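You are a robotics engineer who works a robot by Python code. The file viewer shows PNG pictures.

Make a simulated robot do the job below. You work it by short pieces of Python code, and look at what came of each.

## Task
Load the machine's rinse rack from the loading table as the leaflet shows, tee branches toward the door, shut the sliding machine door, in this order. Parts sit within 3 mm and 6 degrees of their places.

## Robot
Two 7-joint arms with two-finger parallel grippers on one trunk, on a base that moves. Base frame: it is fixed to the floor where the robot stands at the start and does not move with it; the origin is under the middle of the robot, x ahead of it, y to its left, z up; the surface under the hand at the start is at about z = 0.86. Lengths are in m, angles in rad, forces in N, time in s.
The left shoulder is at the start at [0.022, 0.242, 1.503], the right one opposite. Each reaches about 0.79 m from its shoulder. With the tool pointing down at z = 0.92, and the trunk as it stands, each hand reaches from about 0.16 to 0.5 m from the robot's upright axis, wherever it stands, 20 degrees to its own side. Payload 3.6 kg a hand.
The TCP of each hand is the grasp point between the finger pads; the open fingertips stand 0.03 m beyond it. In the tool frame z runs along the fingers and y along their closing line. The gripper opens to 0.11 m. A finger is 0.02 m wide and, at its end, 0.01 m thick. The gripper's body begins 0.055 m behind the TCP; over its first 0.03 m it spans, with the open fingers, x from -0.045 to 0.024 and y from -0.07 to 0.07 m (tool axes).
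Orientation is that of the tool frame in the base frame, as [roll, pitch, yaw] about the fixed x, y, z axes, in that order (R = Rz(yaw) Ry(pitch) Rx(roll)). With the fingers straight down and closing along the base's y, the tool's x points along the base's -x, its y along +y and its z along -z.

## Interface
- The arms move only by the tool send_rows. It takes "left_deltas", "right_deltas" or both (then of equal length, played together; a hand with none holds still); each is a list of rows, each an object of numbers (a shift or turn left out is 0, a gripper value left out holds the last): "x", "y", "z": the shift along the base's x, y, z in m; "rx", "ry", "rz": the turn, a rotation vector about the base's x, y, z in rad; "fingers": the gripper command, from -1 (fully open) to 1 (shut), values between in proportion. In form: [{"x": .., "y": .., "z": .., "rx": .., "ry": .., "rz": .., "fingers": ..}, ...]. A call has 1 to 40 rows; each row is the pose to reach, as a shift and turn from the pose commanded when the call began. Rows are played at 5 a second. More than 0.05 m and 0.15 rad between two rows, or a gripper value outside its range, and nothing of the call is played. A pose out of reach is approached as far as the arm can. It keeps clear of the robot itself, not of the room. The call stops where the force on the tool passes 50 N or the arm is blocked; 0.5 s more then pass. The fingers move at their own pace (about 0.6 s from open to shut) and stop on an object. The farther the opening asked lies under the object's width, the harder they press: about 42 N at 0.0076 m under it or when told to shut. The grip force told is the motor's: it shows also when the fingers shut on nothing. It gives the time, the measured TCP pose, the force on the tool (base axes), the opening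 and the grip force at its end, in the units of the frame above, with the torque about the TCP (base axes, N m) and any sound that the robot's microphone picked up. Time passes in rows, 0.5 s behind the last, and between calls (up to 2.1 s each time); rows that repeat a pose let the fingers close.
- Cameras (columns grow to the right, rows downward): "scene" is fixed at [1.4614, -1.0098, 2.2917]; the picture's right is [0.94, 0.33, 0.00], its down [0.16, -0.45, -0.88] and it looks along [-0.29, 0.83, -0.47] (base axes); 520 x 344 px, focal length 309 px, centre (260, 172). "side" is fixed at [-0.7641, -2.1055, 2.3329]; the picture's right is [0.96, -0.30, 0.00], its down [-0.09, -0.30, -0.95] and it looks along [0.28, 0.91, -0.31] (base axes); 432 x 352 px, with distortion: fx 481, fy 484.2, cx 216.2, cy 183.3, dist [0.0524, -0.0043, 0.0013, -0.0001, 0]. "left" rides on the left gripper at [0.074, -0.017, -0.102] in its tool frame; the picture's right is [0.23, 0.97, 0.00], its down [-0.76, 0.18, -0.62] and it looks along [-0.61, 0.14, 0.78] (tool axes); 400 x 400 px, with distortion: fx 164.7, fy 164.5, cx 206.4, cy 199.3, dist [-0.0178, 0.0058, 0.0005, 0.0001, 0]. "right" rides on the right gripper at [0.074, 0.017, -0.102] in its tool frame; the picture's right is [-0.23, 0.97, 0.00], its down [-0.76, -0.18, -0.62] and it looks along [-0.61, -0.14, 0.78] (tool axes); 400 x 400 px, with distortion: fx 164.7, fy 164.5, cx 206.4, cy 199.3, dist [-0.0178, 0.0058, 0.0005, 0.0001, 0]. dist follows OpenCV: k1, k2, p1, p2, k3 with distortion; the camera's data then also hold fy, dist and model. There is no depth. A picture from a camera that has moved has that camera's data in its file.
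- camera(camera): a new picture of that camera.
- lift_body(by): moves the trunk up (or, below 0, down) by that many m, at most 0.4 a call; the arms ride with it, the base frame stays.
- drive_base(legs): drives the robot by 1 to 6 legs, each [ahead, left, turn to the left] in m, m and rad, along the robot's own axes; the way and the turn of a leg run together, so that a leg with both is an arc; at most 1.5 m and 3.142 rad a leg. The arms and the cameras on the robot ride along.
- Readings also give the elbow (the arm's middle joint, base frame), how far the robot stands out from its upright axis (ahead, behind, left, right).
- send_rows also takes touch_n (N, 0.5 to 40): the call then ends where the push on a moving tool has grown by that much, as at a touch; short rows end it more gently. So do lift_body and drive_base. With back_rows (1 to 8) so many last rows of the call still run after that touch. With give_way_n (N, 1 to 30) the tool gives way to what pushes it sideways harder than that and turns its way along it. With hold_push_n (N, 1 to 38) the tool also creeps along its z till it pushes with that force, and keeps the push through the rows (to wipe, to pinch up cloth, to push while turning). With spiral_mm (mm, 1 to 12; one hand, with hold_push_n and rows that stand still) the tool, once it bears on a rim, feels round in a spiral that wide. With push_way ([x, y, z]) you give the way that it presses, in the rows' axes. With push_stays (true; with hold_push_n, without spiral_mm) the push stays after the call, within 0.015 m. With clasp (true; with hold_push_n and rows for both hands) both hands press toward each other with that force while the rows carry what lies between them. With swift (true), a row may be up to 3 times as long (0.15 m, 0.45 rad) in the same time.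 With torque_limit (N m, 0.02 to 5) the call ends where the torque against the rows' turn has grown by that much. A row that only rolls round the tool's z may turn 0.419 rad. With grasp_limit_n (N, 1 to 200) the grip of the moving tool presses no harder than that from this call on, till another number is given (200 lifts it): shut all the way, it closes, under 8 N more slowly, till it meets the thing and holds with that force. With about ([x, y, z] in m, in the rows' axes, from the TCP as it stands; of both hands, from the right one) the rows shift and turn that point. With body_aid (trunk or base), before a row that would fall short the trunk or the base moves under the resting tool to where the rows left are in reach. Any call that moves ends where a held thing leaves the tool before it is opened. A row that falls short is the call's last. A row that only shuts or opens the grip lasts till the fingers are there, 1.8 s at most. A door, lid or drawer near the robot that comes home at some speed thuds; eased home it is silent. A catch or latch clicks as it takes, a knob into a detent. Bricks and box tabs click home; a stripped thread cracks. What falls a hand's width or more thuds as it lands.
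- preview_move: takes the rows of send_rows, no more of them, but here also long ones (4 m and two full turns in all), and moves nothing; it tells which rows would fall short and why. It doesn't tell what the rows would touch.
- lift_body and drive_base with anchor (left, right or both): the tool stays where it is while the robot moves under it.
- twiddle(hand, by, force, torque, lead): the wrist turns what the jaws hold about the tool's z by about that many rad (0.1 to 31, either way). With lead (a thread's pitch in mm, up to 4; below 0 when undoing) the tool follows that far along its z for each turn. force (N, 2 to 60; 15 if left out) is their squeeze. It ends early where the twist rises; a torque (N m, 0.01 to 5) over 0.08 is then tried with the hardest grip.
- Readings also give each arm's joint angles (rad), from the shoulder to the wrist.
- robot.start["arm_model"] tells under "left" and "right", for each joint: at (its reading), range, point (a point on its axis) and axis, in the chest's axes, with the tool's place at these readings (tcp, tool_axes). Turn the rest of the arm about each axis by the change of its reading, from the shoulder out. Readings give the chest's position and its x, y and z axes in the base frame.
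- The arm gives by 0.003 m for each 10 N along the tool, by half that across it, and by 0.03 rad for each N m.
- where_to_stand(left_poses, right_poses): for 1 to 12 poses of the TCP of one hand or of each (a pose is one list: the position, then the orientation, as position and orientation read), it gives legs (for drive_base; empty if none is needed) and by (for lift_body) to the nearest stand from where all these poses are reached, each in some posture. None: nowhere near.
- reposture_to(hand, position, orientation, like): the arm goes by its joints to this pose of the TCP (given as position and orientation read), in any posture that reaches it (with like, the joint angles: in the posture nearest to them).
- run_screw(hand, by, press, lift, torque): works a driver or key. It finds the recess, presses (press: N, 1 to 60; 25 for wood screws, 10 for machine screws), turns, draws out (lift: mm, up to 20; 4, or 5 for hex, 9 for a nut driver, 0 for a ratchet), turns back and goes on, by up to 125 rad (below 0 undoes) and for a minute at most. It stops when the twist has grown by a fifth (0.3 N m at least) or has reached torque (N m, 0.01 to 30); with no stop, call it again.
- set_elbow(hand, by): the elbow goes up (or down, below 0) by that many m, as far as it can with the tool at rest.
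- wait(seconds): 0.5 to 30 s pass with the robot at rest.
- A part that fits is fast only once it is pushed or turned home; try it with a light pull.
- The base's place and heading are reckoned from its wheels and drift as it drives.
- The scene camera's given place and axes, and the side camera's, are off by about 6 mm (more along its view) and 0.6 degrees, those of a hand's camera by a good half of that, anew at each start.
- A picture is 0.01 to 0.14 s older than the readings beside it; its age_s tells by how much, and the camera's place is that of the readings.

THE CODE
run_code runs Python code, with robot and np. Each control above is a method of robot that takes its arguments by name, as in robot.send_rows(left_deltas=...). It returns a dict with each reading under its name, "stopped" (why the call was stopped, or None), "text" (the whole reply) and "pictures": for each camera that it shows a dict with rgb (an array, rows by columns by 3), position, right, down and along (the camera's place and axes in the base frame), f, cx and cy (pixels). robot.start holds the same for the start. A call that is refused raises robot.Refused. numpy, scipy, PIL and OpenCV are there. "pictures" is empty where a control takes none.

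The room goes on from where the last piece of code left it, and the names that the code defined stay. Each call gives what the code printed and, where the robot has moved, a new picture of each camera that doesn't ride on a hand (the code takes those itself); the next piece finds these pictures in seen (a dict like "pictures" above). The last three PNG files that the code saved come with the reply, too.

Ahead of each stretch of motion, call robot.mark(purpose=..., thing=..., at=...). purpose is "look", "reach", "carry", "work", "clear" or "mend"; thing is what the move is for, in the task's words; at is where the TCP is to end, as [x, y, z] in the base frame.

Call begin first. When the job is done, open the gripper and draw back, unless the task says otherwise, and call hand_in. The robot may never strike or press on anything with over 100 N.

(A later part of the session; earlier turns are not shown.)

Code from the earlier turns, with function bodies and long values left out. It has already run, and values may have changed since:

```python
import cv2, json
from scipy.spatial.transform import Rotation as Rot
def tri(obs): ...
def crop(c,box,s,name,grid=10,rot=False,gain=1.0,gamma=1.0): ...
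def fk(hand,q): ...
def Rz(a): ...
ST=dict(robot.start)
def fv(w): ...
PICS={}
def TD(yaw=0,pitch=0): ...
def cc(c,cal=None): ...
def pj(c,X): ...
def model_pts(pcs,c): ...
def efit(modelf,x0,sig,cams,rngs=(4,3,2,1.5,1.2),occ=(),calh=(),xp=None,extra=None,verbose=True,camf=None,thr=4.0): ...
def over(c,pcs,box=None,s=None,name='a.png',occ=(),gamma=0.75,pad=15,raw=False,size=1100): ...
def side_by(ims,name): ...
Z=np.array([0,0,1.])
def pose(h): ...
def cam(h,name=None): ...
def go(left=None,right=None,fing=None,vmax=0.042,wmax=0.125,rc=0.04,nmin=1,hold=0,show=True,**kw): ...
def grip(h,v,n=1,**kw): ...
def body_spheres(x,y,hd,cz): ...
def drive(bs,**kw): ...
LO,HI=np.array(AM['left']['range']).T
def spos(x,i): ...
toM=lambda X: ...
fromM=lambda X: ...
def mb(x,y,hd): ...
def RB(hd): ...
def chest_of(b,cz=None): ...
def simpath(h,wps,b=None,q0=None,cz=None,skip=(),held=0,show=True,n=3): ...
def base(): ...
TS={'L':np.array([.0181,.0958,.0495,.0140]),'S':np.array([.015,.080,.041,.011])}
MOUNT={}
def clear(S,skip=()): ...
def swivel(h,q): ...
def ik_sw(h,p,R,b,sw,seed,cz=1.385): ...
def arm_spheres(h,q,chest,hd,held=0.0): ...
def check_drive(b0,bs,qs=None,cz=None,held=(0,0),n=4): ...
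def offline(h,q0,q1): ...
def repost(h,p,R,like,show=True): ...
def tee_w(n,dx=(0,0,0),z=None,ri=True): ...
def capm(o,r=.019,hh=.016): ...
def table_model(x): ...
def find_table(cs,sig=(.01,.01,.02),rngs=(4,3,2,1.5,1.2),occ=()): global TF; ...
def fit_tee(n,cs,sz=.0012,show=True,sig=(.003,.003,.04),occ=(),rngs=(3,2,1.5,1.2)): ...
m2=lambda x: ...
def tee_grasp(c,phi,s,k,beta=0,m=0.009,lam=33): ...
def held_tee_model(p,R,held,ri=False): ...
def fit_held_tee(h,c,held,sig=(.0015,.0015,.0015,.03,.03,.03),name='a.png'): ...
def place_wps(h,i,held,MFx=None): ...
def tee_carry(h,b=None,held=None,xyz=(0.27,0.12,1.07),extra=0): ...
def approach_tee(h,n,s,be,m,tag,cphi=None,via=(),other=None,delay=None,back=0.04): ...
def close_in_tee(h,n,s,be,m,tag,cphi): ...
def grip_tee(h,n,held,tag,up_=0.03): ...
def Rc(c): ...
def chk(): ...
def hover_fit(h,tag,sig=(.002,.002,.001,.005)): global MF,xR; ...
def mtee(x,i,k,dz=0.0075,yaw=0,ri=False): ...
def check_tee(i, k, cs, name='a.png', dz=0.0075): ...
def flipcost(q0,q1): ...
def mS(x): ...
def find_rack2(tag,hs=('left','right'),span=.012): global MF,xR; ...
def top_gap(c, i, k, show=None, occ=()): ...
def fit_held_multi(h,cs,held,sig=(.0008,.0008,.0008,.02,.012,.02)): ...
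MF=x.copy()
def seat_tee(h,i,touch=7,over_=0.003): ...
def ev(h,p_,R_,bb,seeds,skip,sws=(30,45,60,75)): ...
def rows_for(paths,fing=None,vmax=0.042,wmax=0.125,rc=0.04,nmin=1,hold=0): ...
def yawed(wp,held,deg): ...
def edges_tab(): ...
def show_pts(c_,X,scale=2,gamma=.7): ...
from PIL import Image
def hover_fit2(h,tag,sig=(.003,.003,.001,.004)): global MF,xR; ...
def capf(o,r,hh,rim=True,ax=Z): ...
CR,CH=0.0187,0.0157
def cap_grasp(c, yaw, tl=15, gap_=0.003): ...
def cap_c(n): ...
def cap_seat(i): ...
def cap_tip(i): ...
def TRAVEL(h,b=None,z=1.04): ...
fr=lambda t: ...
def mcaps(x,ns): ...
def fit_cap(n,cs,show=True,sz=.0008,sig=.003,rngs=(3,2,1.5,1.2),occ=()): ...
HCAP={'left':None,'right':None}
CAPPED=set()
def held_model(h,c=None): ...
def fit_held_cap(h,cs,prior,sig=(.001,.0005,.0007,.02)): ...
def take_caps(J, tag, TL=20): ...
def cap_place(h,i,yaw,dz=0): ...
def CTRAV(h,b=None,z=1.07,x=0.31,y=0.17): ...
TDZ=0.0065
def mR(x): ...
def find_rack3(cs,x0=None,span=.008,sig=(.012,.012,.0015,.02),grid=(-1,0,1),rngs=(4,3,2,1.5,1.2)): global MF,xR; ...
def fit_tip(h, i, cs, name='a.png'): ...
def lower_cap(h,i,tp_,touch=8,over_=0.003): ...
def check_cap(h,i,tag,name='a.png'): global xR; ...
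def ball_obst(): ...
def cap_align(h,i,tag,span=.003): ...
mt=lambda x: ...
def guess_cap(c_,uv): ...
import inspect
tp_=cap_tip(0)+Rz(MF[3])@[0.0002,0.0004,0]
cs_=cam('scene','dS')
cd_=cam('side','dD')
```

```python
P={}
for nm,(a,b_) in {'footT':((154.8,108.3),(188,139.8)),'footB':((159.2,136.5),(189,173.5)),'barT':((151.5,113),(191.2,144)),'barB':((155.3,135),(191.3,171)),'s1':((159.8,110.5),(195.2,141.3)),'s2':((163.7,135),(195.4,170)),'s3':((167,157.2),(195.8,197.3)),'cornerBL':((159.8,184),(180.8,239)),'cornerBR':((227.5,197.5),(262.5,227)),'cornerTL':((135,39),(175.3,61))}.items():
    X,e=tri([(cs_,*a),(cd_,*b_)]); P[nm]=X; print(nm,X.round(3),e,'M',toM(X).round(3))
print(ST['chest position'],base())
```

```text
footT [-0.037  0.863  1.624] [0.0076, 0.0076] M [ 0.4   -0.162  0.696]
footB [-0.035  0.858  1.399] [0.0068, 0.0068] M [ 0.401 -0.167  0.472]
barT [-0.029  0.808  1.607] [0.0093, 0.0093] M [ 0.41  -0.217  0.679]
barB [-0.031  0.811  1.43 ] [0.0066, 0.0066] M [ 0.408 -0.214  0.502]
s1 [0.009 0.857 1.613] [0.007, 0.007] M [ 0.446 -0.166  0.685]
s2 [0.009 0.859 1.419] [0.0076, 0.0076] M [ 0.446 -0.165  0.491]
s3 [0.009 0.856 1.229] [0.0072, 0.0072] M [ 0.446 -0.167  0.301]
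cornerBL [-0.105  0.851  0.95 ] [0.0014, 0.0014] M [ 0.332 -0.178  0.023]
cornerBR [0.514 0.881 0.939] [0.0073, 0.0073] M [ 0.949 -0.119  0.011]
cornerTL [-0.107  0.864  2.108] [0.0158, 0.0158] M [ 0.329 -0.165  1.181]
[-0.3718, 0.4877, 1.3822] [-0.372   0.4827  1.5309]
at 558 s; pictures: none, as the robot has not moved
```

```python
HX,HY=0.470,-0.175
qR=np.array(ST['right_joint angles'])
def slide_eval(b,pitch,z,yaw=90,sw=30,show=False):
    R=TD(yaw+np.degrees(MF[3]),pitch); q=np.array([1.0,0.2,-0.6,1.8,0.6,-1.2,0.8]); out=[]
    for x in np.linspace(HX,-0.05,6):
        p=fromM([x,HY,z-MF[2]]); q,e,es=ik_sw('right',p,R,b,sw,q,1.382)
        cl_=[c_ for c_ in clear(arm_spheres('right',q,chest_of(b,1.382),b[2]),skip=('door','handle')) if c_[2]!='fing'][0]
        out.append((e,es,min((HI-q).min(),(q-LO).min()),abs(q[5]),cl_[0]))
        if show: print(round(x,2),q.round(2),round(e,3),round(es,1),cl_,toM(chest_of(b,1.382)+RB(b[2])@fk('right',q)[2][3]).round(2))
    o=np.array(out); return o[:,0].max().round(3),o[:,1].max().round(1),o[:,2].min().round(2),o[:,3].min().round(2),o[:,4].min()
for by in (-0.557,-0.65,-0.72,-0.8):
    for pitch in (60,75,90):
        for z in (1.45,):
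            print(by,pitch,z,slide_eval(mb(0.08,by,90),pitch,z))
```

```text
-0.557 60 1.45 (np.float64(0.225), np.float64(57.0), np.float64(0.0), np.float64(2.38), np.float64(0.102))
-0.557 75 1.45 (np.float64(0.313), np.float64(54.3), np.float64(0.0), np.float64(1.95), np.float64(0.116))
-0.557 90 1.45 (np.float64(0.523), np.float64(20.8), np.float64(0.0), np.float64(1.5), np.float64(0.118))
-0.65 60 1.45 (np.float64(0.127), np.float64(19.8), np.float64(0.0), np.float64(2.23), np.float64(0.113))
-0.65 75 1.45 (np.float64(0.058), np.float64(16.1), np.float64(0.0), np.float64(1.82), np.float64(0.113))
-0.65 90 1.45 (np.float64(0.038), np.float64(10.3), np.float64(0.0), np.float64(1.4), np.float64(0.115))
-0.72 60 1.45 (np.float64(0.077), np.float64(17.5), np.float64(0.0), np.float64(2.04), np.float64(0.113))
-0.72 75 1.45 (np.float64(0.05), np.float64(12.9), np.float64(0.0), np.float64(1.66), np.float64(0.113))
-0.72 90 1.45 (np.float64(0.029), np.float64(7.7), np.float64(0.0), np.float64(1.25), np.float64(0.114))
-0.8 60 1.45 (np.float64(0.19), np.float64(21.3), np.float64(0.0), np.float64(1.7), np.float64(0.123))
-0.8 75 1.45 (np.float64(0.099), np.float64(15.8), np.float64(0.0), np.float64(1.44), np.float64(0.117))
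-0.8 90 1.45 (np.float64(0.06), np.float64(10.9), np.float64(0.0), np.float64(1.06), np.float64(0.117))
at 558 s; pictures: none, as the robot has not moved
```

```python
for by in (-0.72,):
    for sw in (10,30,60):
        print(by,sw); slide_eval(mb(0.08,by,90),90,1.45,sw=sw,show=True)
print(fk('right',qR)[2].round(3) if hasattr(fk('right',qR)[2],'round') else fk('right',qR)[2], fk('right',qR)[0])
```

```text
-0.72 10
0.47 [ 0.75  0.45  0.21  2.02  0.89 -1.44  0.44] 0.0 0.0 (0.337, 'sill', 'upper') [ 0.46 -0.49  0.26]
0.37 [ 0.79  0.24  0.    2.14  0.64 -1.57  0.6 ] 0.0 0.0 (0.313, 'sill', 'upper') [ 0.4  -0.46  0.25]
0.26 [ 0.82  0.01 -0.22  2.13  0.34 -1.63  0.68] 0.0 0.0 (0.304, 'sill', 'upper') [ 0.32 -0.45  0.25]
0.16 [ 0.84 -0.21 -0.41  1.99  0.04 -1.6   0.76] 0.0 0.0 (0.236, 'cab', 'body') [ 0.25 -0.46  0.26]
0.05 [ 0.88 -0.4  -0.55  1.74 -0.22 -1.53  0.89] 0.003 1.4 (0.142, 'cab', 'body') [ 0.19 -0.47  0.29]
-0.05 [ 1.14 -0.4  -0.84  1.41 -0.1  -1.66  1.34] 0.087 24.9 (0.119, 'btn', 'body') [ 0.18 -0.44  0.35]
-0.72 30
0.47 [ 0.71  0.73  0.03  2.02  0.88 -1.25  0.66] 0.0 0.0 (0.354, 'table', 'upper') [ 0.53 -0.53  0.29]
0.37 [ 0.82  0.54 -0.2   2.14  0.66 -1.49  0.89] 0.0 0.0 (0.345, 'sill', 'upper') [ 0.48 -0.48  0.28]
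0.26 [ 0.91  0.29 -0.42  2.13  0.45 -1.67  1.02] 0.0 0.0 (0.317, 'sill', 'upper') [ 0.4  -0.44  0.28]
0.16 [ 0.98  0.04 -0.6   1.99  0.22 -1.74  1.1 ] 0.0 0.0 (0.236, 'cab', 'body') [ 0.32 -0.43  0.29]
0.05 [ 1.03 -0.21 -0.73  1.74  0.01 -1.72  1.18] 0.0 0.0 (0.142, 'cab', 'body') [ 0.24 -0.43  0.31]
-0.05 [ 1.18 -0.4  -0.86  1.38 -0.07 -1.69  1.39] 0.029 7.7 (0.114, 'btn', 'body') [ 0.18 -0.43  0.35]
-0.72 60
0.47 [ 0.84  1.15 -0.39  2.02  0.76 -0.98  1.07] 0.0 0.0 (0.335, 'gusB4', 'upper') [ 0.6  -0.58  0.38]
0.37 [ 1.07  0.94 -0.65  2.14  0.65 -1.34  1.32] 0.0 0.0 (0.391, 'gusB4', 'upper') [ 0.56 -0.51  0.37]
0.26 [ 1.21  0.65 -0.84  2.13  0.59 -1.66  1.5 ] 0.0 0.0 (0.336, 'cab', 'body') [ 0.49 -0.45  0.37]
0.16 [ 1.28  0.34 -0.97  1.99  0.51 -1.87  1.61] 0.0 0.0 (0.236, 'cab', 'body') [ 0.4  -0.4   0.37]
0.05 [ 1.33  0.03 -1.06  1.74  0.41 -1.93  1.67] 0.0 0.0 (0.142, 'cab', 'body') [ 0.31 -0.39  0.38]
-0.05 [ 1.39 -0.28 -1.1   1.37  0.27 -1.84  1.7 ] 0.0 0.0 (0.112, 'btn', 'body') [ 0.21 -0.41  0.4 ]
[[ 0.02  -0.174 -0.003]
 [ 0.02  -0.242 -0.003]
 [ 0.1   -0.225 -0.048]
 [ 0.29  -0.16  -0.137]
 [ 0.365 -0.099 -0.148]
 [ 0.484  0.055 -0.128]
 [ 0.504  0.062 -0.179]] [ 0.5535  0.0776 -0.3038]
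at 558 s; pictures: none, as the robot has not moved
```

```python
def slide2(b,pitch,z,yaw,sw):
    R=TD(yaw+np.degrees(MF[3]),pitch); q=np.array([0.75,0.8,0,2.0,0.9,-1.2,0.7]); out=[]
    for x in (HX,0.34,0.21,0.08,-0.04):
        p=fromM([x,HY,z-MF[2]]); q,e,es=ik_sw('right',p,R,b,sw,q,1.382)
        out.append((e,es,min((HI-q).min(),(q-LO).min())))
    o=np.array(out); return round(o[:,0].max(),3),round(o[:,1].max(),1),round(o[:,2].min(),2)
qL=np.array(ST['left_joint angles'])
for bx,by,hd in ((0.08,-0.66,90),(0.08,-0.66,105),(0.08,-0.72,90),(0.08,-0.72,105),(0.04,-0.72,90),(0.04,-0.72,100),(0.08,-0.76,105),(0.08,-0.76,115),(0.04,-0.68,90)):
    b_=mb(bx,by,hd); chh=chest_of(b_,1.382)
    print((bx,by,hd),[(yaw,pt,slide2(b_,pt,1.45,yaw,35)) for yaw in (90,103) for pt in (80,90)], clear(body_spheres(*b_,1.382))[0], clear(arm_spheres('left',qL,chh,b_[2]))[0])
```

```text
(0.08, -0.66, 90) [(90, 80, (np.float64(0.022), np.float64(6.4), np.float64(0.0))), (90, 90, (np.float64(0.008), np.float64(2.4), np.float64(0.0))), (103, 80, (np.float64(0.0), np.float64(0.0), np.float64(0.05))), (103, 90, (np.float64(0.0), np.float64(0.0), np.float64(0.09)))] (0.18, 'tank', 'base') (0.077, 'tank', 'upper')
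(0.08, -0.66, 105) [(90, 80, (np.float64(0.036), np.float64(0.0), np.float64(0.0))), (90, 90, (np.float64(0.186), np.float64(0.0), np.float64(0.0))), (103, 80, (np.float64(0.0), np.float64(0.0), np.float64(0.02))), (103, 90, (np.float64(0.101), np.float64(0.0), np.float64(0.0)))] (0.18, 'tank', 'base') (0.076, 'tank', 'upper')
(0.08, -0.72, 90) [(90, 80, (np.float64(0.013), np.float64(3.8), np.float64(0.0))), (90, 90, (np.float64(0.001), np.float64(0.2), np.float64(0.0))), (103, 80, (np.float64(0.0), np.float64(0.0), np.float64(0.08))), (103, 90, (np.float64(0.0), np.float64(0.0), np.float64(0.11)))] (0.18, 'tank', 'base') (0.077, 'tank', 'upper')
(0.08, -0.72, 105) [(90, 80, (np.float64(0.0), np.float64(0.0), np.float64(0.19))), (90, 90, (np.float64(0.0), np.float64(0.0), np.float64(0.14))), (103, 80, (np.float64(0.0), np.float64(0.0), np.float64(0.22))), (103, 90, (np.float64(0.0), np.float64(0.0), np.float64(0.17)))] (0.18, 'tank', 'base') (0.076, 'tank', 'upper')
(0.04, -0.72, 90) [(90, 80, (np.float64(0.0), np.float64(0.0), np.float64(0.07))), (90, 90, (np.float64(0.0), np.float64(0.0), np.float64(0.1))), (103, 80, (np.float64(0.0), np.float64(0.0), np.float64(0.18))), (103, 90, (np.float64(0.0), np.float64(0.0), np.float64(0.21)))] (0.14, 'tank', 'base') (0.076, 'tank', 'upper')
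(0.04, -0.72, 100) [(90, 80, (np.float64(0.0), np.float64(0.0), np.float64(0.23))), (90, 90, (np.float64(0.0), np.float64(0.0), np.float64(0.23))), (103, 80, (np.float64(0.0), np.float64(0.0), np.float64(0.27))), (103, 90, (np.float64(0.0), np.float64(0.0), np.float64(0.23)))] (0.14, 'tank', 'base') (0.076, 'tank', 'upper')
(0.08, -0.76, 105) [(90, 80, (np.float64(0.0), np.float64(0.0), np.float64(0.24))), (90, 90, (np.float64(0.0), np.float64(0.0), np.float64(0.27))), (103, 80, (np.float64(0.0), np.float64(0.0), np.float64(0.35))), (103, 90, (np.float64(0.0), np.float64(0.0), np.float64(0.32)))] (0.18, 'tank', 'base') (0.076, 'tank', 'upper')
(0.08, -0.76, 115) [(90, 80, (np.float64(0.0), np.float64(0.0), np.float64(0.21))), (90, 90, (np.float64(0.0), np.float64(0.0), np.float64(0.16))), (103, 80, (np.float64(0.0), np.float64(0.0), np.float64(0.21))), (103, 90, (np.float64(0.0), np.float64(0.0), np.float64(0.17)))] (0.18, 'tank', 'base') (0.077, 'tank', 'upper')
(0.04, -0.68, 90) [(90, 80, (np.float64(0.0), np.float64(0.0), np.float64(0.05))), (90, 90, (np.float64(0.0), np.float64(0.0), np.float64(0.09))), (103, 80, (np.float64(0.0), np.float64(0.0), np.float64(0.16))), (103, 90, (np.float64(0.0), np.float64(0.0), np.float64(0.2)))] (0.14, 'tank', 'base') (0.076, 'tank', 'upper')
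at 558 s; pictures: none, as the robot has not moved
```

```python
pR,RR=pose('right'); Rm=Rz(MF[3]); dM=np.degrees(MF[3])
wr=[(pR+[0,0,0.048],RR),(fromM([0.04,-0.05,0.195]),TD(105+dM,24)),(fromM([0.18,-0.12,0.2]),TD(92+dM,45))]
q1,_,_=simpath('right',wr,n=7,skip=('cap0',))
bD=mb(0.06,-0.76,100)
check_drive(base(),[bD],{'left':qL,'right':q1},n=6)
RH=TD(90+dM,85); pH=fromM([HX,HY,1.46-MF[2]])
w2=[(fromM([0.36,-0.33,0.36]),TD(95+dM,65)),(pH+Rm@[0,-0.11,0],RH)]
q2,_,_=simpath('right',w2,b=bD,q0=q1,n=4); print(swivel('right',q2))
q3,_,_=simpath('right',[(pH,RH),(pH+Rm@[-0.51,0,0],RH)],b=bD,q0=q2,n=4,skip=('door','handle')); print(swivel('right',q3))
```

```text
right q [ 0.69  0.47 -1.03  2.17  0.85 -2.08  1.79] err 0.0 lim 0.22 elb [-0.    0.68  1.16] [(0.009, 'fing', 'cap1', 0.09), (0.022, 'body', 'jambL', 0.09), (0.023, 'fing', 'hose', 0.09), (0.024, 'body', 'wallL', 0.09), (0.082, 'fing', 'cap3', 0.64), (0.09, 'fing', 'cap4', 0.82), (0.109, 'fing', 'blk1', 0.64)]
drive [(0.056, 'L', 'body', 'cab', 0.0), (0.076, 'L', 'upper', 'tank', 0.14), (0.096, 'L', 'fing', 'sill', 0.0), (0.101, 'R', 'fing', 'cap4', 0.0), (0.103, 'B', 'base', 'sill', 0.0), (0.142, 'R', 'fore', 'door', 0.0)]
right q [ 1.51  1.91 -1.13  2.3   0.94 -0.8   1.27] err 0.0544 lim 0.05 elb [0.14 0.3  1.4 ] [(0.079, 'fing', 'handle', 1.0), (0.119, 'fing', 'door', 0.55), (0.207, 'fing', 'sill', 0.05), (0.232, 'fing', 'jambL', 0.05)]
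80.064868223643
right q [ 1.63  0.08 -1.29  1.5   0.74 -1.98  1.94] err 0.0 lim 0.28 elb [-0.21  0.65  1.4 ] [(0.046, 'fing', 'jambL', 1.0), (0.05, 'fing', 'cab', 1.0), (0.066, 'fing', 'wallL', 1.0), (0.12, 'body', 'btn', 1.0)]
79.5871498913489
at 558 s; pictures: none, as the robot has not moved
```

```python
for (bx,by,hd) in ((0.06,-0.76,100),(0.05,-0.79,100),(0.05,-0.80,104)):
    bD=mb(bx,by,hd); print((bx,by,hd))
    for w1 in ([0.34,-0.26,0.27],[0.42,-0.26,0.33]):
        w2=[(fromM(w1),TD(95+dM,65)),(pH+Rm@[0,-0.09,0],RH)]
        q2,_,_=simpath('right',w2,b=bD,q0=q1,n=3); print(swivel('right',q2))
    q3,_,_=simpath('right',[(pH,RH),(pH+Rm@[-0.51,0,0],RH)],b=bD,q0=q2,n=4,skip=('door','handle')); print(swivel('right',q3))
```

```text
(0.06, -0.76, 100)
right q [ 0.73  2.11 -0.63  2.25  0.47 -0.56  1.84] err 0.0 lim 0.11 elb [0.12 0.3  1.5 ] [(0.057, 'fing', 'handle', 0.86), (0.102, 'fing', 'door', 0.59), (0.198, 'fing', 'sill', 0.05)]
105.46485339262496
right q [ 0.73  2.11 -0.63  2.25  0.47 -0.56  1.85] err 0.0 lim 0.08 elb [0.12 0.3  1.51] [(0.056, 'fing', 'handle', 0.86), (0.102, 'fing', 'door', 0.64), (0.201, 'fing', 'sill', 0.05)]
105.58206053462015
right q [-0.91  2.51  1.21  2.06  1.04 -1.7   2.27] err 0.1707 lim 0.06 elb [-0.03  0.58  1.53] [(0.172, 'fing', 'jambL', 1.0), (0.201, 'fing', 'mach', 0.13), (0.202, 'fing', 'wallL', 1.0), (0.219, 'body', 'cab', 0.78)]
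113.3087827152783
(0.05, -0.79, 100)
right q [ 0.7   1.98 -0.57  2.13  0.59 -0.56  1.65] err 0.0 lim 0.19 elb [0.12 0.3  1.48] [(0.057, 'fing', 'handle', 0.86), (0.102, 'fing', 'door', 0.59), (0.214, 'fing', 'sill', 0.05)]
100.09784632487354
right q [ 0.7   1.98 -0.57  2.13  0.58 -0.56  1.66] err 0.0 lim 0.14 elb [0.12 0.3  1.48] [(0.056, 'fing', 'handle', 0.87), (0.102, 'fing', 'door', 0.65), (0.217, 'fing', 'sill', 0.04)]
100.32605006082747
right q [-1.09  2.52  1.37  1.96  0.96 -1.71  2.15] err 0.1529 lim 0.05 elb [-0.05  0.57  1.49] [(0.158, 'fing', 'jambL', 0.78), (0.188, 'fing', 'wallL', 0.74), (0.201, 'fing', 'cab', 1.0), (0.201, 'fing', 'mach', 0.13)]
105.0858281122617
(0.05, -0.8, 104)
right q [ 0.7   2.14 -0.67  2.14  0.38 -0.49  1.91] err 0.0 lim 0.16 elb [0.1  0.29 1.51] [(0.057, 'fing', 'handle', 0.87), (0.103, 'fing', 'door', 0.61), (0.218, 'fing', 'sill', 0.09)]
108.11862740671481
right q [ 0.73  2.12 -0.68  2.14  0.42 -0.5   1.85] err 0.0 lim 0.11 elb [0.1  0.29 1.51] [(0.056, 'fing', 'handle', 0.88), (0.102, 'fing', 'door', 0.71), (0.222, 'fing', 'sill', 0.04)]
106.53391280255505
right q [-1.1   2.53  1.36  1.9   0.98 -1.75  2.17] err 0.1231 lim 0.04 elb [-0.08  0.59  1.49] [(0.128, 'fing', 'jambL', 0.78), (0.158, 'fing', 'wallL', 0.78), (0.172, 'body', 'cab', 0.78), (0.201, 'fing', 'mach', 0.13)]
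105.01435634373829
at 558 s; pictures: none, as the robot has not moved
```

```python
for (bx,by,hd) in ((0.06,-0.76,100),(0.05,-0.78,100)):
    bD=mb(bx,by,hd); chh=chest_of(bD,1.382)
    for sw in (30,45):
        qp,e,es=ik_sw('right',pH+Rm@[0,-0.08,0],RH,bD,sw,np.array([0.75,0.8,0,2.0,0.9,-1.2,0.7]),1.382)
        best=(9,); pts=[]
        for u in np.linspace(0,1,21):
            q=q1+(qp-q1)*u; c_=clear(arm_spheres('right',q,chh,bD[2]))[0]; best=min(best,c_+(u,)); pts.append(toM(chh+RB(bD[2])@fk('right',q)[0]))
        print((bx,by,hd),sw,qp.round(2),round(e,4),best); 
        q3,_,_=simpath('right',[(pH,RH),(pH+Rm@[-0.51,0,0],RH)],b=bD,q0=qp,n=3,skip=('door','handle')); print(swivel('right',q3))
print(np.round(pts[::4],2))
```

```text
(0.06, -0.76, 100) 30 [ 0.34  0.95  0.56  2.22  1.21 -1.5   0.78] 0.0 (0.022, 'handle', 'fing', np.float64(0.8500000000000001))
right q [ 1.27 -0.13 -0.81  1.5   0.22 -1.89  1.45] err 0.0 lim 0.27 elb [-0.27  0.62  1.3 ] [(0.046, 'fing', 'jambL', 1.0), (0.05, 'fing', 'cab', 1.0), (0.066, 'fing', 'wallL', 1.0)]
43.04222681367076
(0.06, -0.76, 100) 45 [ 0.09  1.14  0.65  2.22  1.16 -1.29  0.88] 0.0 (0.026, 'handle', 'fing', np.float64(0.8500000000000001))
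right q [ 1.36 -0.05 -0.94  1.5   0.38 -1.94  1.6 ] err 0.0 lim 0.35 elb [-0.24  0.64  1.32] [(0.046, 'fing', 'jambL', 1.0), (0.05, 'fing', 'cab', 1.0), (0.066, 'fing', 'wallL', 1.0)]
53.646023326473525
(0.05, -0.78, 100) 30 [ 0.39  0.96  0.5   2.13  1.18 -1.44  0.71] 0.0 (0.026, 'handle', 'fing', np.float64(0.9))
right q [ 1.25 -0.12 -0.76  1.46  0.17 -1.79  1.38] err 0.0 lim 0.28 elb [-0.27  0.6   1.3 ] [(0.046, 'fing', 'jambL', 1.0), (0.05, 'fing', 'cab', 1.0), (0.066, 'fing', 'wallL', 1.0)]
39.81945396453926
(0.05, -0.78, 100) 45 [ 0.17  1.15  0.56  2.13  1.14 -1.24  0.83] 0.0 (0.029, 'handle', 'fing', np.float64(0.8500000000000001))
right q [ 1.33 -0.05 -0.88  1.46  0.31 -1.84  1.51] err 0.0001 lim 0.35 elb [-0.25  0.61  1.32] [(0.046, 'fing', 'jambL', 1.0), (0.05, 'fing', 'cab', 1.0), (0.066, 'fing', 'wallL', 1.0)]
49.70323039451946
[[ 0.07 -0.33  0.2 ]
 [ 0.15 -0.28  0.22]
 [ 0.24 -0.24  0.26]
 [ 0.34 -0.22  0.33]
 [ 0.42 -0.23  0.42]
 [ 0.47 -0.25  0.53]]
at 558 s; pictures: none, as the robot has not moved
```

```python
robot.mark(purpose='clear',thing='loaded rinse rack',at=[float(v) for v in wr[-1][0]])
r=go(right=wr,fing={'right':(fv(0.075),0.5)},vmax=0.032,rc=0.025)
cr=cam('right','finalR'); find_rack3([cr],span=.003)
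crop(cr,(40,40,380,220),4,'b.png',gamma=.55,rot=True)
```

```text
t 560.5 stopped: None base [-0.371, 0.4776, 1.527] chest z 1.3827 out [0.473, 0.306, 0.513, 0.434]
  left [-0.551   0.7994  1.0509] [ 3.137  0.346 -1.928] F [0.0, 0.0, 0.4] open 0.0458 0.1 q [ 0.2   0.74 -0.66  2.41  1.2  -2.06  1.36] elb [-0.81  0.59  1.14]
  right [-0.2517  0.9158  1.1208] [ 3.139  0.787 -1.587] F [0.2, -0.2, 0.2] open 0.0748 0.1 q [ 0.67  0.48 -1.02  2.17  0.8  -2.04  1.77] elb [-0.    0.67  1.15]
  >> right joints allow a turn about the tool's z of: [2.094, -5.76]
[(782, array([ 0.6,  0.4, -0.3, -0.8])), (782, array([ 0.6,  0.4, -0.3, -0.8])), (782, array([ 0.6,  0.4, -0.3, -0.8])), (782, array([ 0.6,  0.4, -0.3, -0.8]))]
rack [-0.4281  1.0441  0.9273 -0.0469] base [ 0.0824 -0.5582]
at 561 s; pictures: scene, side, a.png, b.png
```

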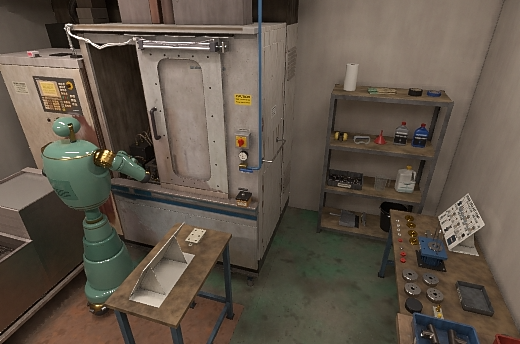

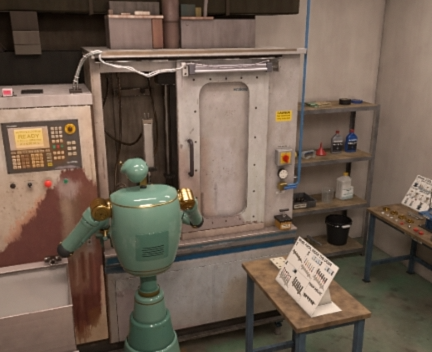

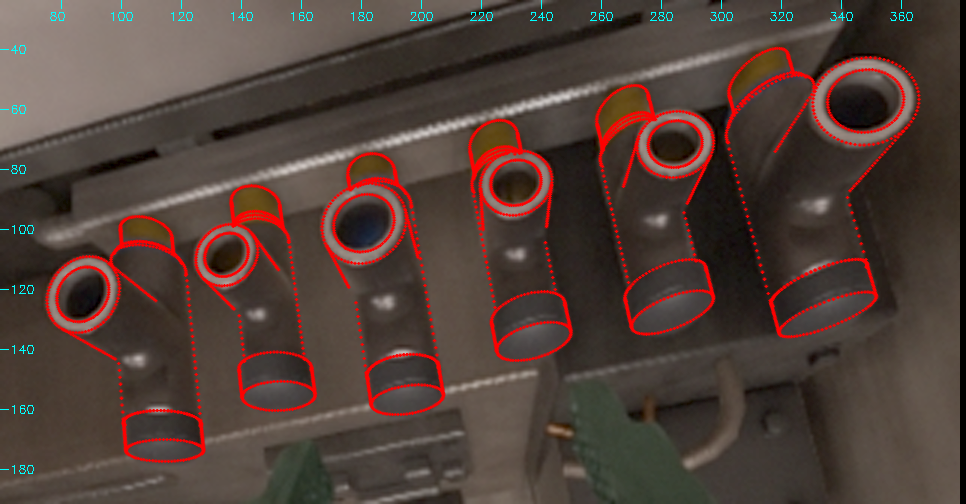

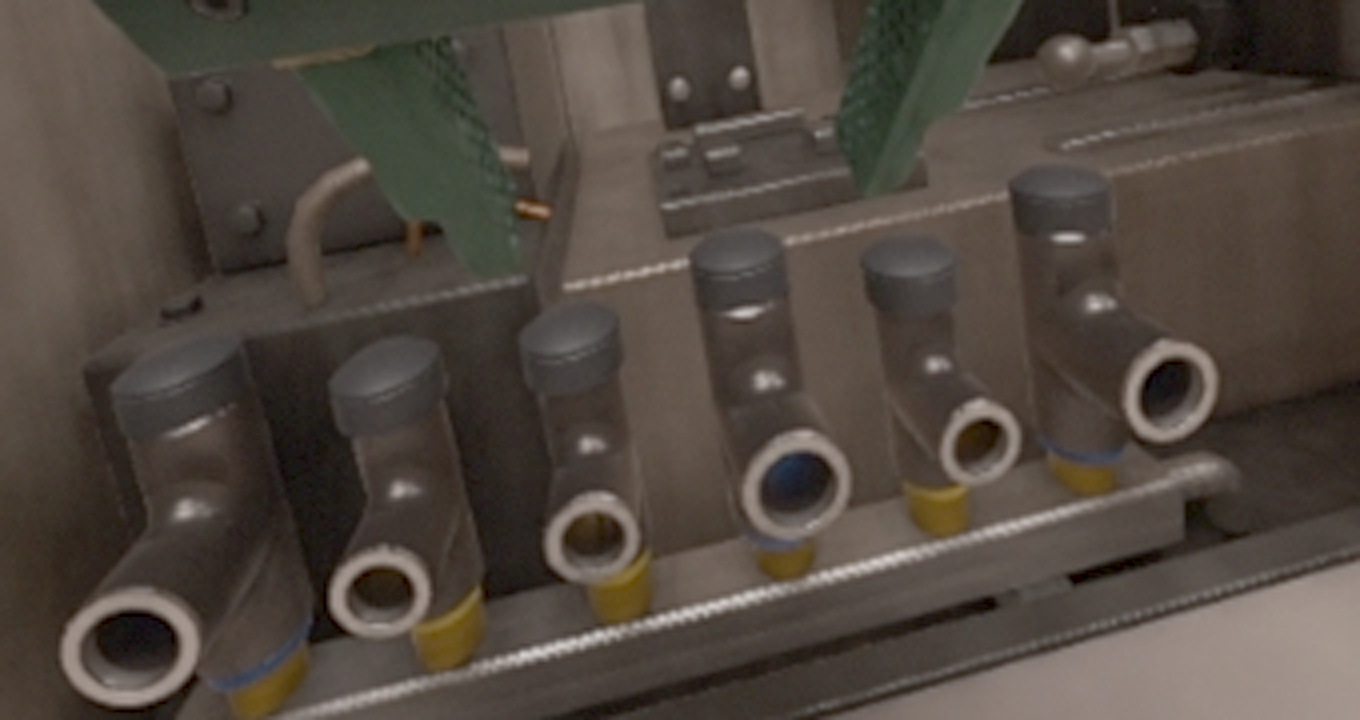

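```python
Rm=Rz(MF[3])
for i in range(6):
    check_tee(i,MOUNT[i],[cr],name=None if False else 'x.png',dz=TDZ)
    s_=spos(MF,i)+[0,0,TDZ+TS[MOUNT[i]][1]]
    m_=lambda x:capf(s_+Rm@x[:3],CR,CH,ax=Rm@Rot.from_rotvec([x[3],x[4],0]).as_matrix()@Z)
    x,sd=efit(m_,np.zeros(5),[.001,.0006,.002,.03,.03],[cr],rngs=(2.5,2,1.5,1.2),verbose=False); print('   cap',i,(x[:3]*1000).round(1),np.degrees(x[3:]).round(1))
bD=mb(0.05,-0.79,100)
qs={h:np.array(ST[h+'_joint angles']) for h in('left','right')}
check_drive(base(),[bD],qs,n=6)
import os; os.remove('x.png')
```

```text
fit n,med px [(173, 0.31)]
tee 0 shift mm [0.3 1.8 0.6] tilt,turn deg [ 1.6 -0.2  0.2] sd [0.5 0.6 0.6] [0.3 0.4 0.3]
   cap 0 [-0.7 -0.3  0.2] [-0.4  1. ]
fit n,med px [(157, 0.21)]
tee 1 shift mm [1.8 1.1 0.6] tilt,turn deg [ 1.9 -1.8 -1.2] sd [0.4 0.8 0.7] [0.3 0.5 0.3]
   cap 1 [-0.6 -0.1  0.5] [0.8 1.8]
fit n,med px [(161, 0.3)]
tee 2 shift mm [-4.4  3.4 -1. ] tilt,turn deg [1.4 3.6 2.1] sd [0.5 0.9 0.8] [0.4 0.6 0.4]
   cap 2 [-0.5 -0.1  0.3] [-0.1  1.3]
fit n,med px [(170, 0.31)]
tee 3 shift mm [ 0.7  3.8 -3.6] tilt,turn deg [ 0.2 -0.5  1.2] sd [0.7 0.7 0.5] [0.4 0.5 0.4]
   cap 3 [-0.3  0.2  0.2] [-0.8 -0.2]
fit n,med px [(155, 0.29)]
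tee 4 shift mm [ 0.9  2.3 -0.5] tilt,turn deg [ 1.5 -2.1  2.8] sd [0.7 0.8 0.7] [0.4 0.6 0.5]
   cap 4 [0.2 0.  0.2] [ 0.3 -0.9]
fit n,med px [(181, 0.28)]
tee 5 shift mm [ 3.1  3.9 -1.6] tilt,turn deg [ 1.3 -1.   1. ] sd [0.8 0.7 0.7] [0.4 0.6 0.4]
   cap 5 [0.  0.  0.7] [-0.3 -0.7]
drive [(0.056, 'L', 'body', 'cab', 0.0), (0.076, 'L', 'upper', 'tank', 0.29), (0.096, 'L', 'fing', 'sill', 0.0), (0.097, 'R', 'fing', 'cap4', 0.0), (0.103, 'B', 'base', 'sill', 0.0), (0.146, 'R', 'fore', 'door', 0.0)]
at 561 s; pictures: none, as the robot has not moved
```

```python
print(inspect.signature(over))
ims=[]
for box in ((70,85,170,150),(160,55,260,125),(250,35,370,105)):
    raw=crop(cr,box,9,None,gamma=.5,grid=0)
    o=raw.copy(); c2=cc(cr); X,_=model_pts(mR(MF),c2); U=pj(c2,X)
    for u,v in U:
        cv2.circle(o,(int((u-box[0]+.5)*9),int((v-box[1]+.5)*9)),1,(255,0,0),-1)
    ims.append(np.vstack([raw[::-1,::-1],o[::-1,::-1]]))
side_by(ims[::-1][:2],'a.png'); side_by(ims[:1],'b.png')
```

```text
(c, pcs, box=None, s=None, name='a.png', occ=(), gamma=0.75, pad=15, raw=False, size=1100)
at 561 s; pictures: a.png, b.png
```

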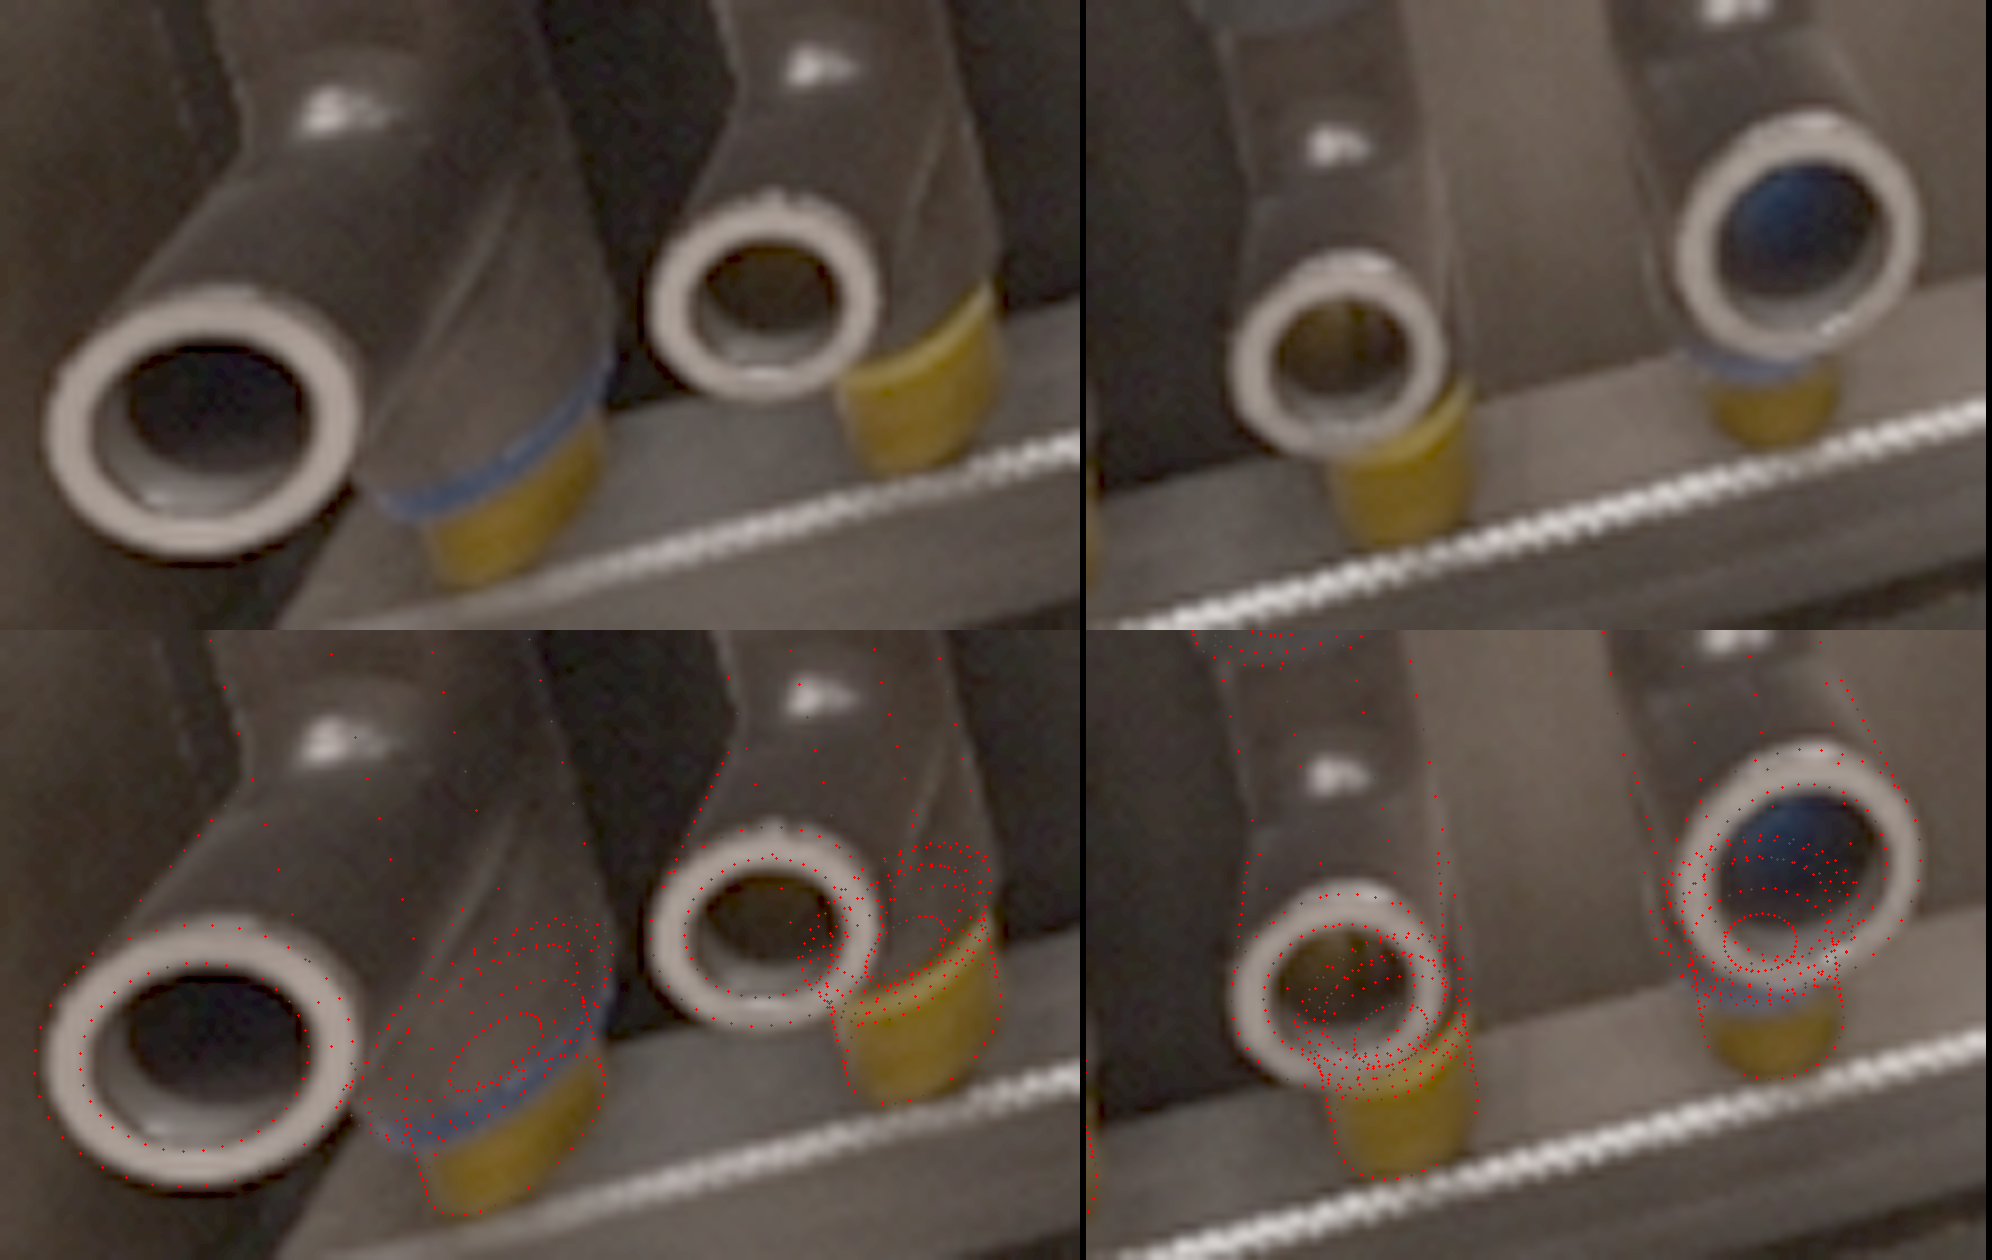

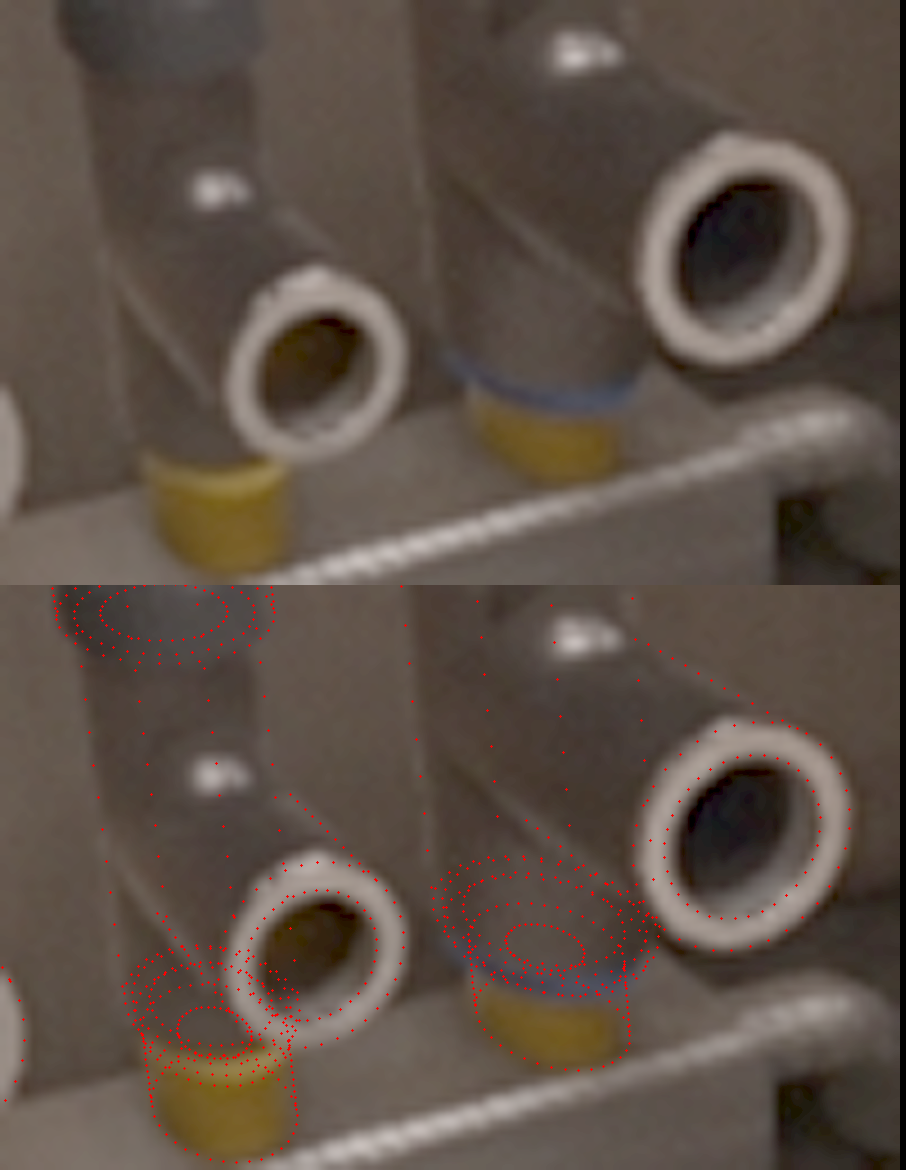

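```python
dM=np.degrees(MF[3]); RH=TD(90+dM,85); pH=fromM([HX,HY,1.47-MF[2]])
robot.mark(purpose='reach',thing='handle of the sliding machine door',at=[float(v) for v in pH])
r=drive([bD]); print(r['stopped'], toM(np.r_[base()[:2],0]), np.degrees(base()[2]-MF[3]))
cr=cam('right','backR'); find_rack3([cr],span=.008)
crop(cr,(0,0,400,400),2,'b.png',gamma=.6,rot=True)
```

```text
t 562.7 stopped: None base [-0.4168, 0.2387, 1.702] chest z 1.3817 out [0.472, 0.301, 0.513, 0.434]
  left [-0.6436  0.5321  1.0516] [ 3.138  0.348 -1.76 ] F [0.1, 0.2, 0.5] open 0.0458 0.2 q [ 0.2   0.73 -0.66  2.41  1.2  -2.06  1.36] elb [-0.86  0.28  1.14]
  right [-0.3691  0.6966  1.122 ] [ 3.14   0.787 -1.416] F [-0.2, 1.1, 0.0] open 0.0748 0.0 q [ 0.67  0.48 -1.02  2.17  0.81 -2.04  1.77] elb [-0.08  0.51  1.16]
None [ 0.0508 -0.7916 -0.9273] 100.18560735263334
[(748, array([ 3.8, -1.8, -0.9,  3.7])), (747, array([ 3.8, -1.8, -0.9,  3.6])), (746, array([ 3.8, -1.9, -0.9,  4. ])), (746, array([ 3.8, -1.9, -0.9,  4.1]))]
rack [-0.4243  1.0423  0.9264 -0.0432] base [ 0.044  -0.7901]
at 563 s; pictures: scene, side, a.png, b.png
```

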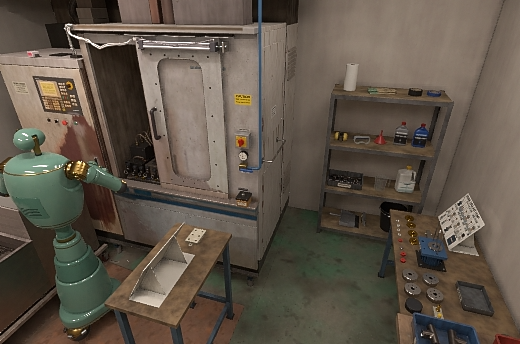

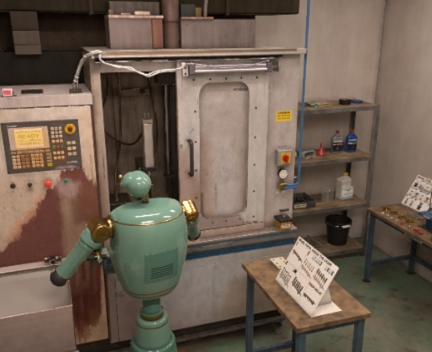

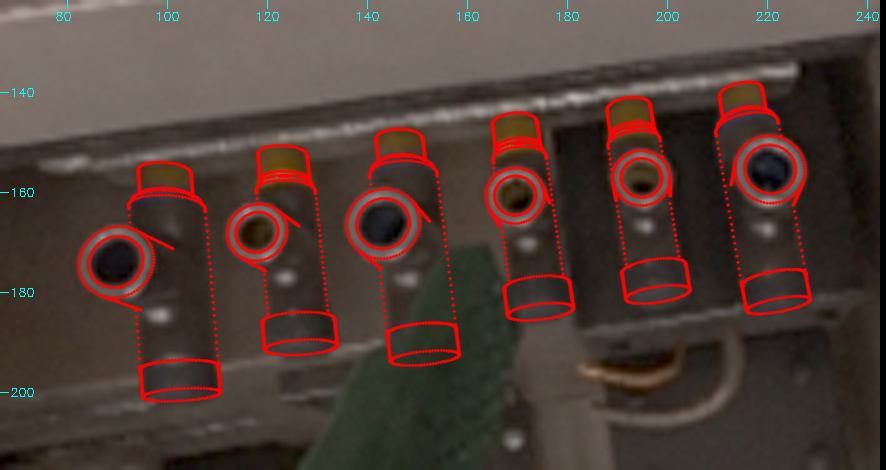

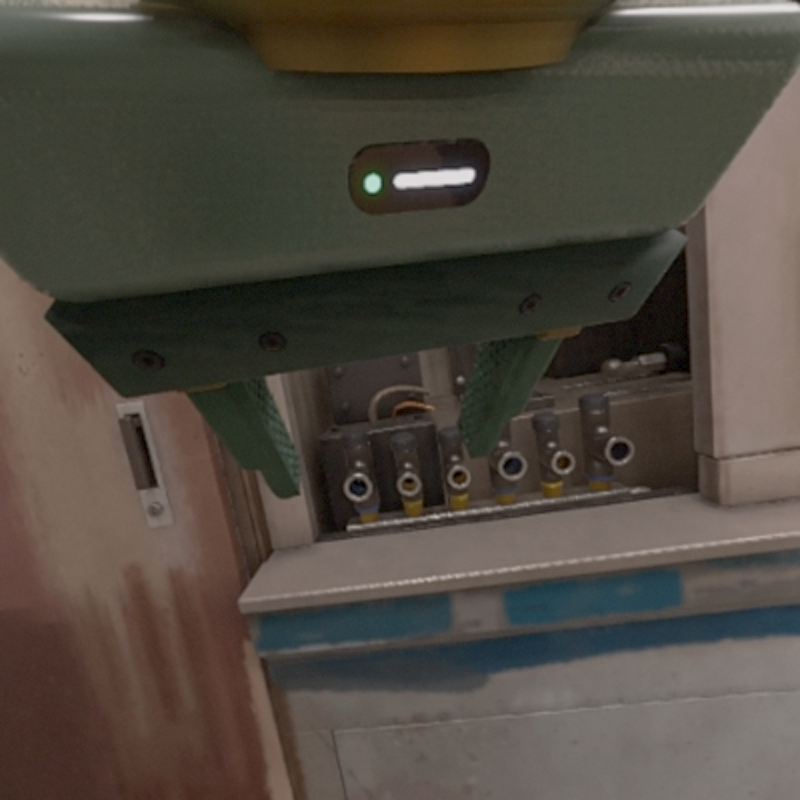

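```python
X=np.array([fromM([x,y,z]) for x,y in((0.398,-0.125),(0.398,-0.08),(-0.057,-0.098),(-0.057,-0.07),(-0.12,-0.155)) for z in np.arange(0.012,0.3,0.02)])
U=pj(cc(cr),X); o=crop(cr,(0,0,400,400),3,None,gamma=.6,grid=0)
for u,v in U: cv2.circle(o,(int((u+.5)*3),int((v+.5)*3)),2,(255,0,0),-1)
Image.fromarray(o[::-1,::-1]).save('a.png')
Rm=Rz(MF[3]); dM=np.degrees(MF[3]); RH=TD(90+dM,85); pH=fromM([HX,HY,1.47-MF[2]])
b=base(); chh=chest_of(b,None); q1=np.array(ST['right_joint angles'])
qp,e,es=ik_sw('right',pH+Rm@[0,-0.10,0],RH,b,35,np.array([0.4,1.0,0.5,2.1,1.2,-1.4,0.7]),1.382)
best=(9,)
for u in np.linspace(0,1,21):
    q=q1+(qp-q1)*u; c_=clear(arm_spheres('right',q,chh,b[2]))[0]; best=min(best,c_+(u,))
print(qp.round(2),e,best)
q3,_,_=simpath('right',[(pH,RH),(pH+Rm@[-0.51,0,0],RH)],q0=qp,n=3,skip=('door','handle')); print(swivel('right',q3))
```

```text
[ 0.3   1.05  0.56  2.14  1.22 -1.39  0.76] 1.938442503918443e-15 (0.038, 'handle', 'fing', np.float64(0.8500000000000001))
right q [ 1.32 -0.07 -0.8   1.43  0.25 -1.79  1.42] err 0.0 lim 0.33 elb [-0.26  0.6   1.31] [(0.046, 'fing', 'jambL', 1.0), (0.05, 'fing', 'cab', 1.0), (0.066, 'fing', 'wallL', 1.0)]
44.855932736924586
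at 563 s; pictures: a.png
```

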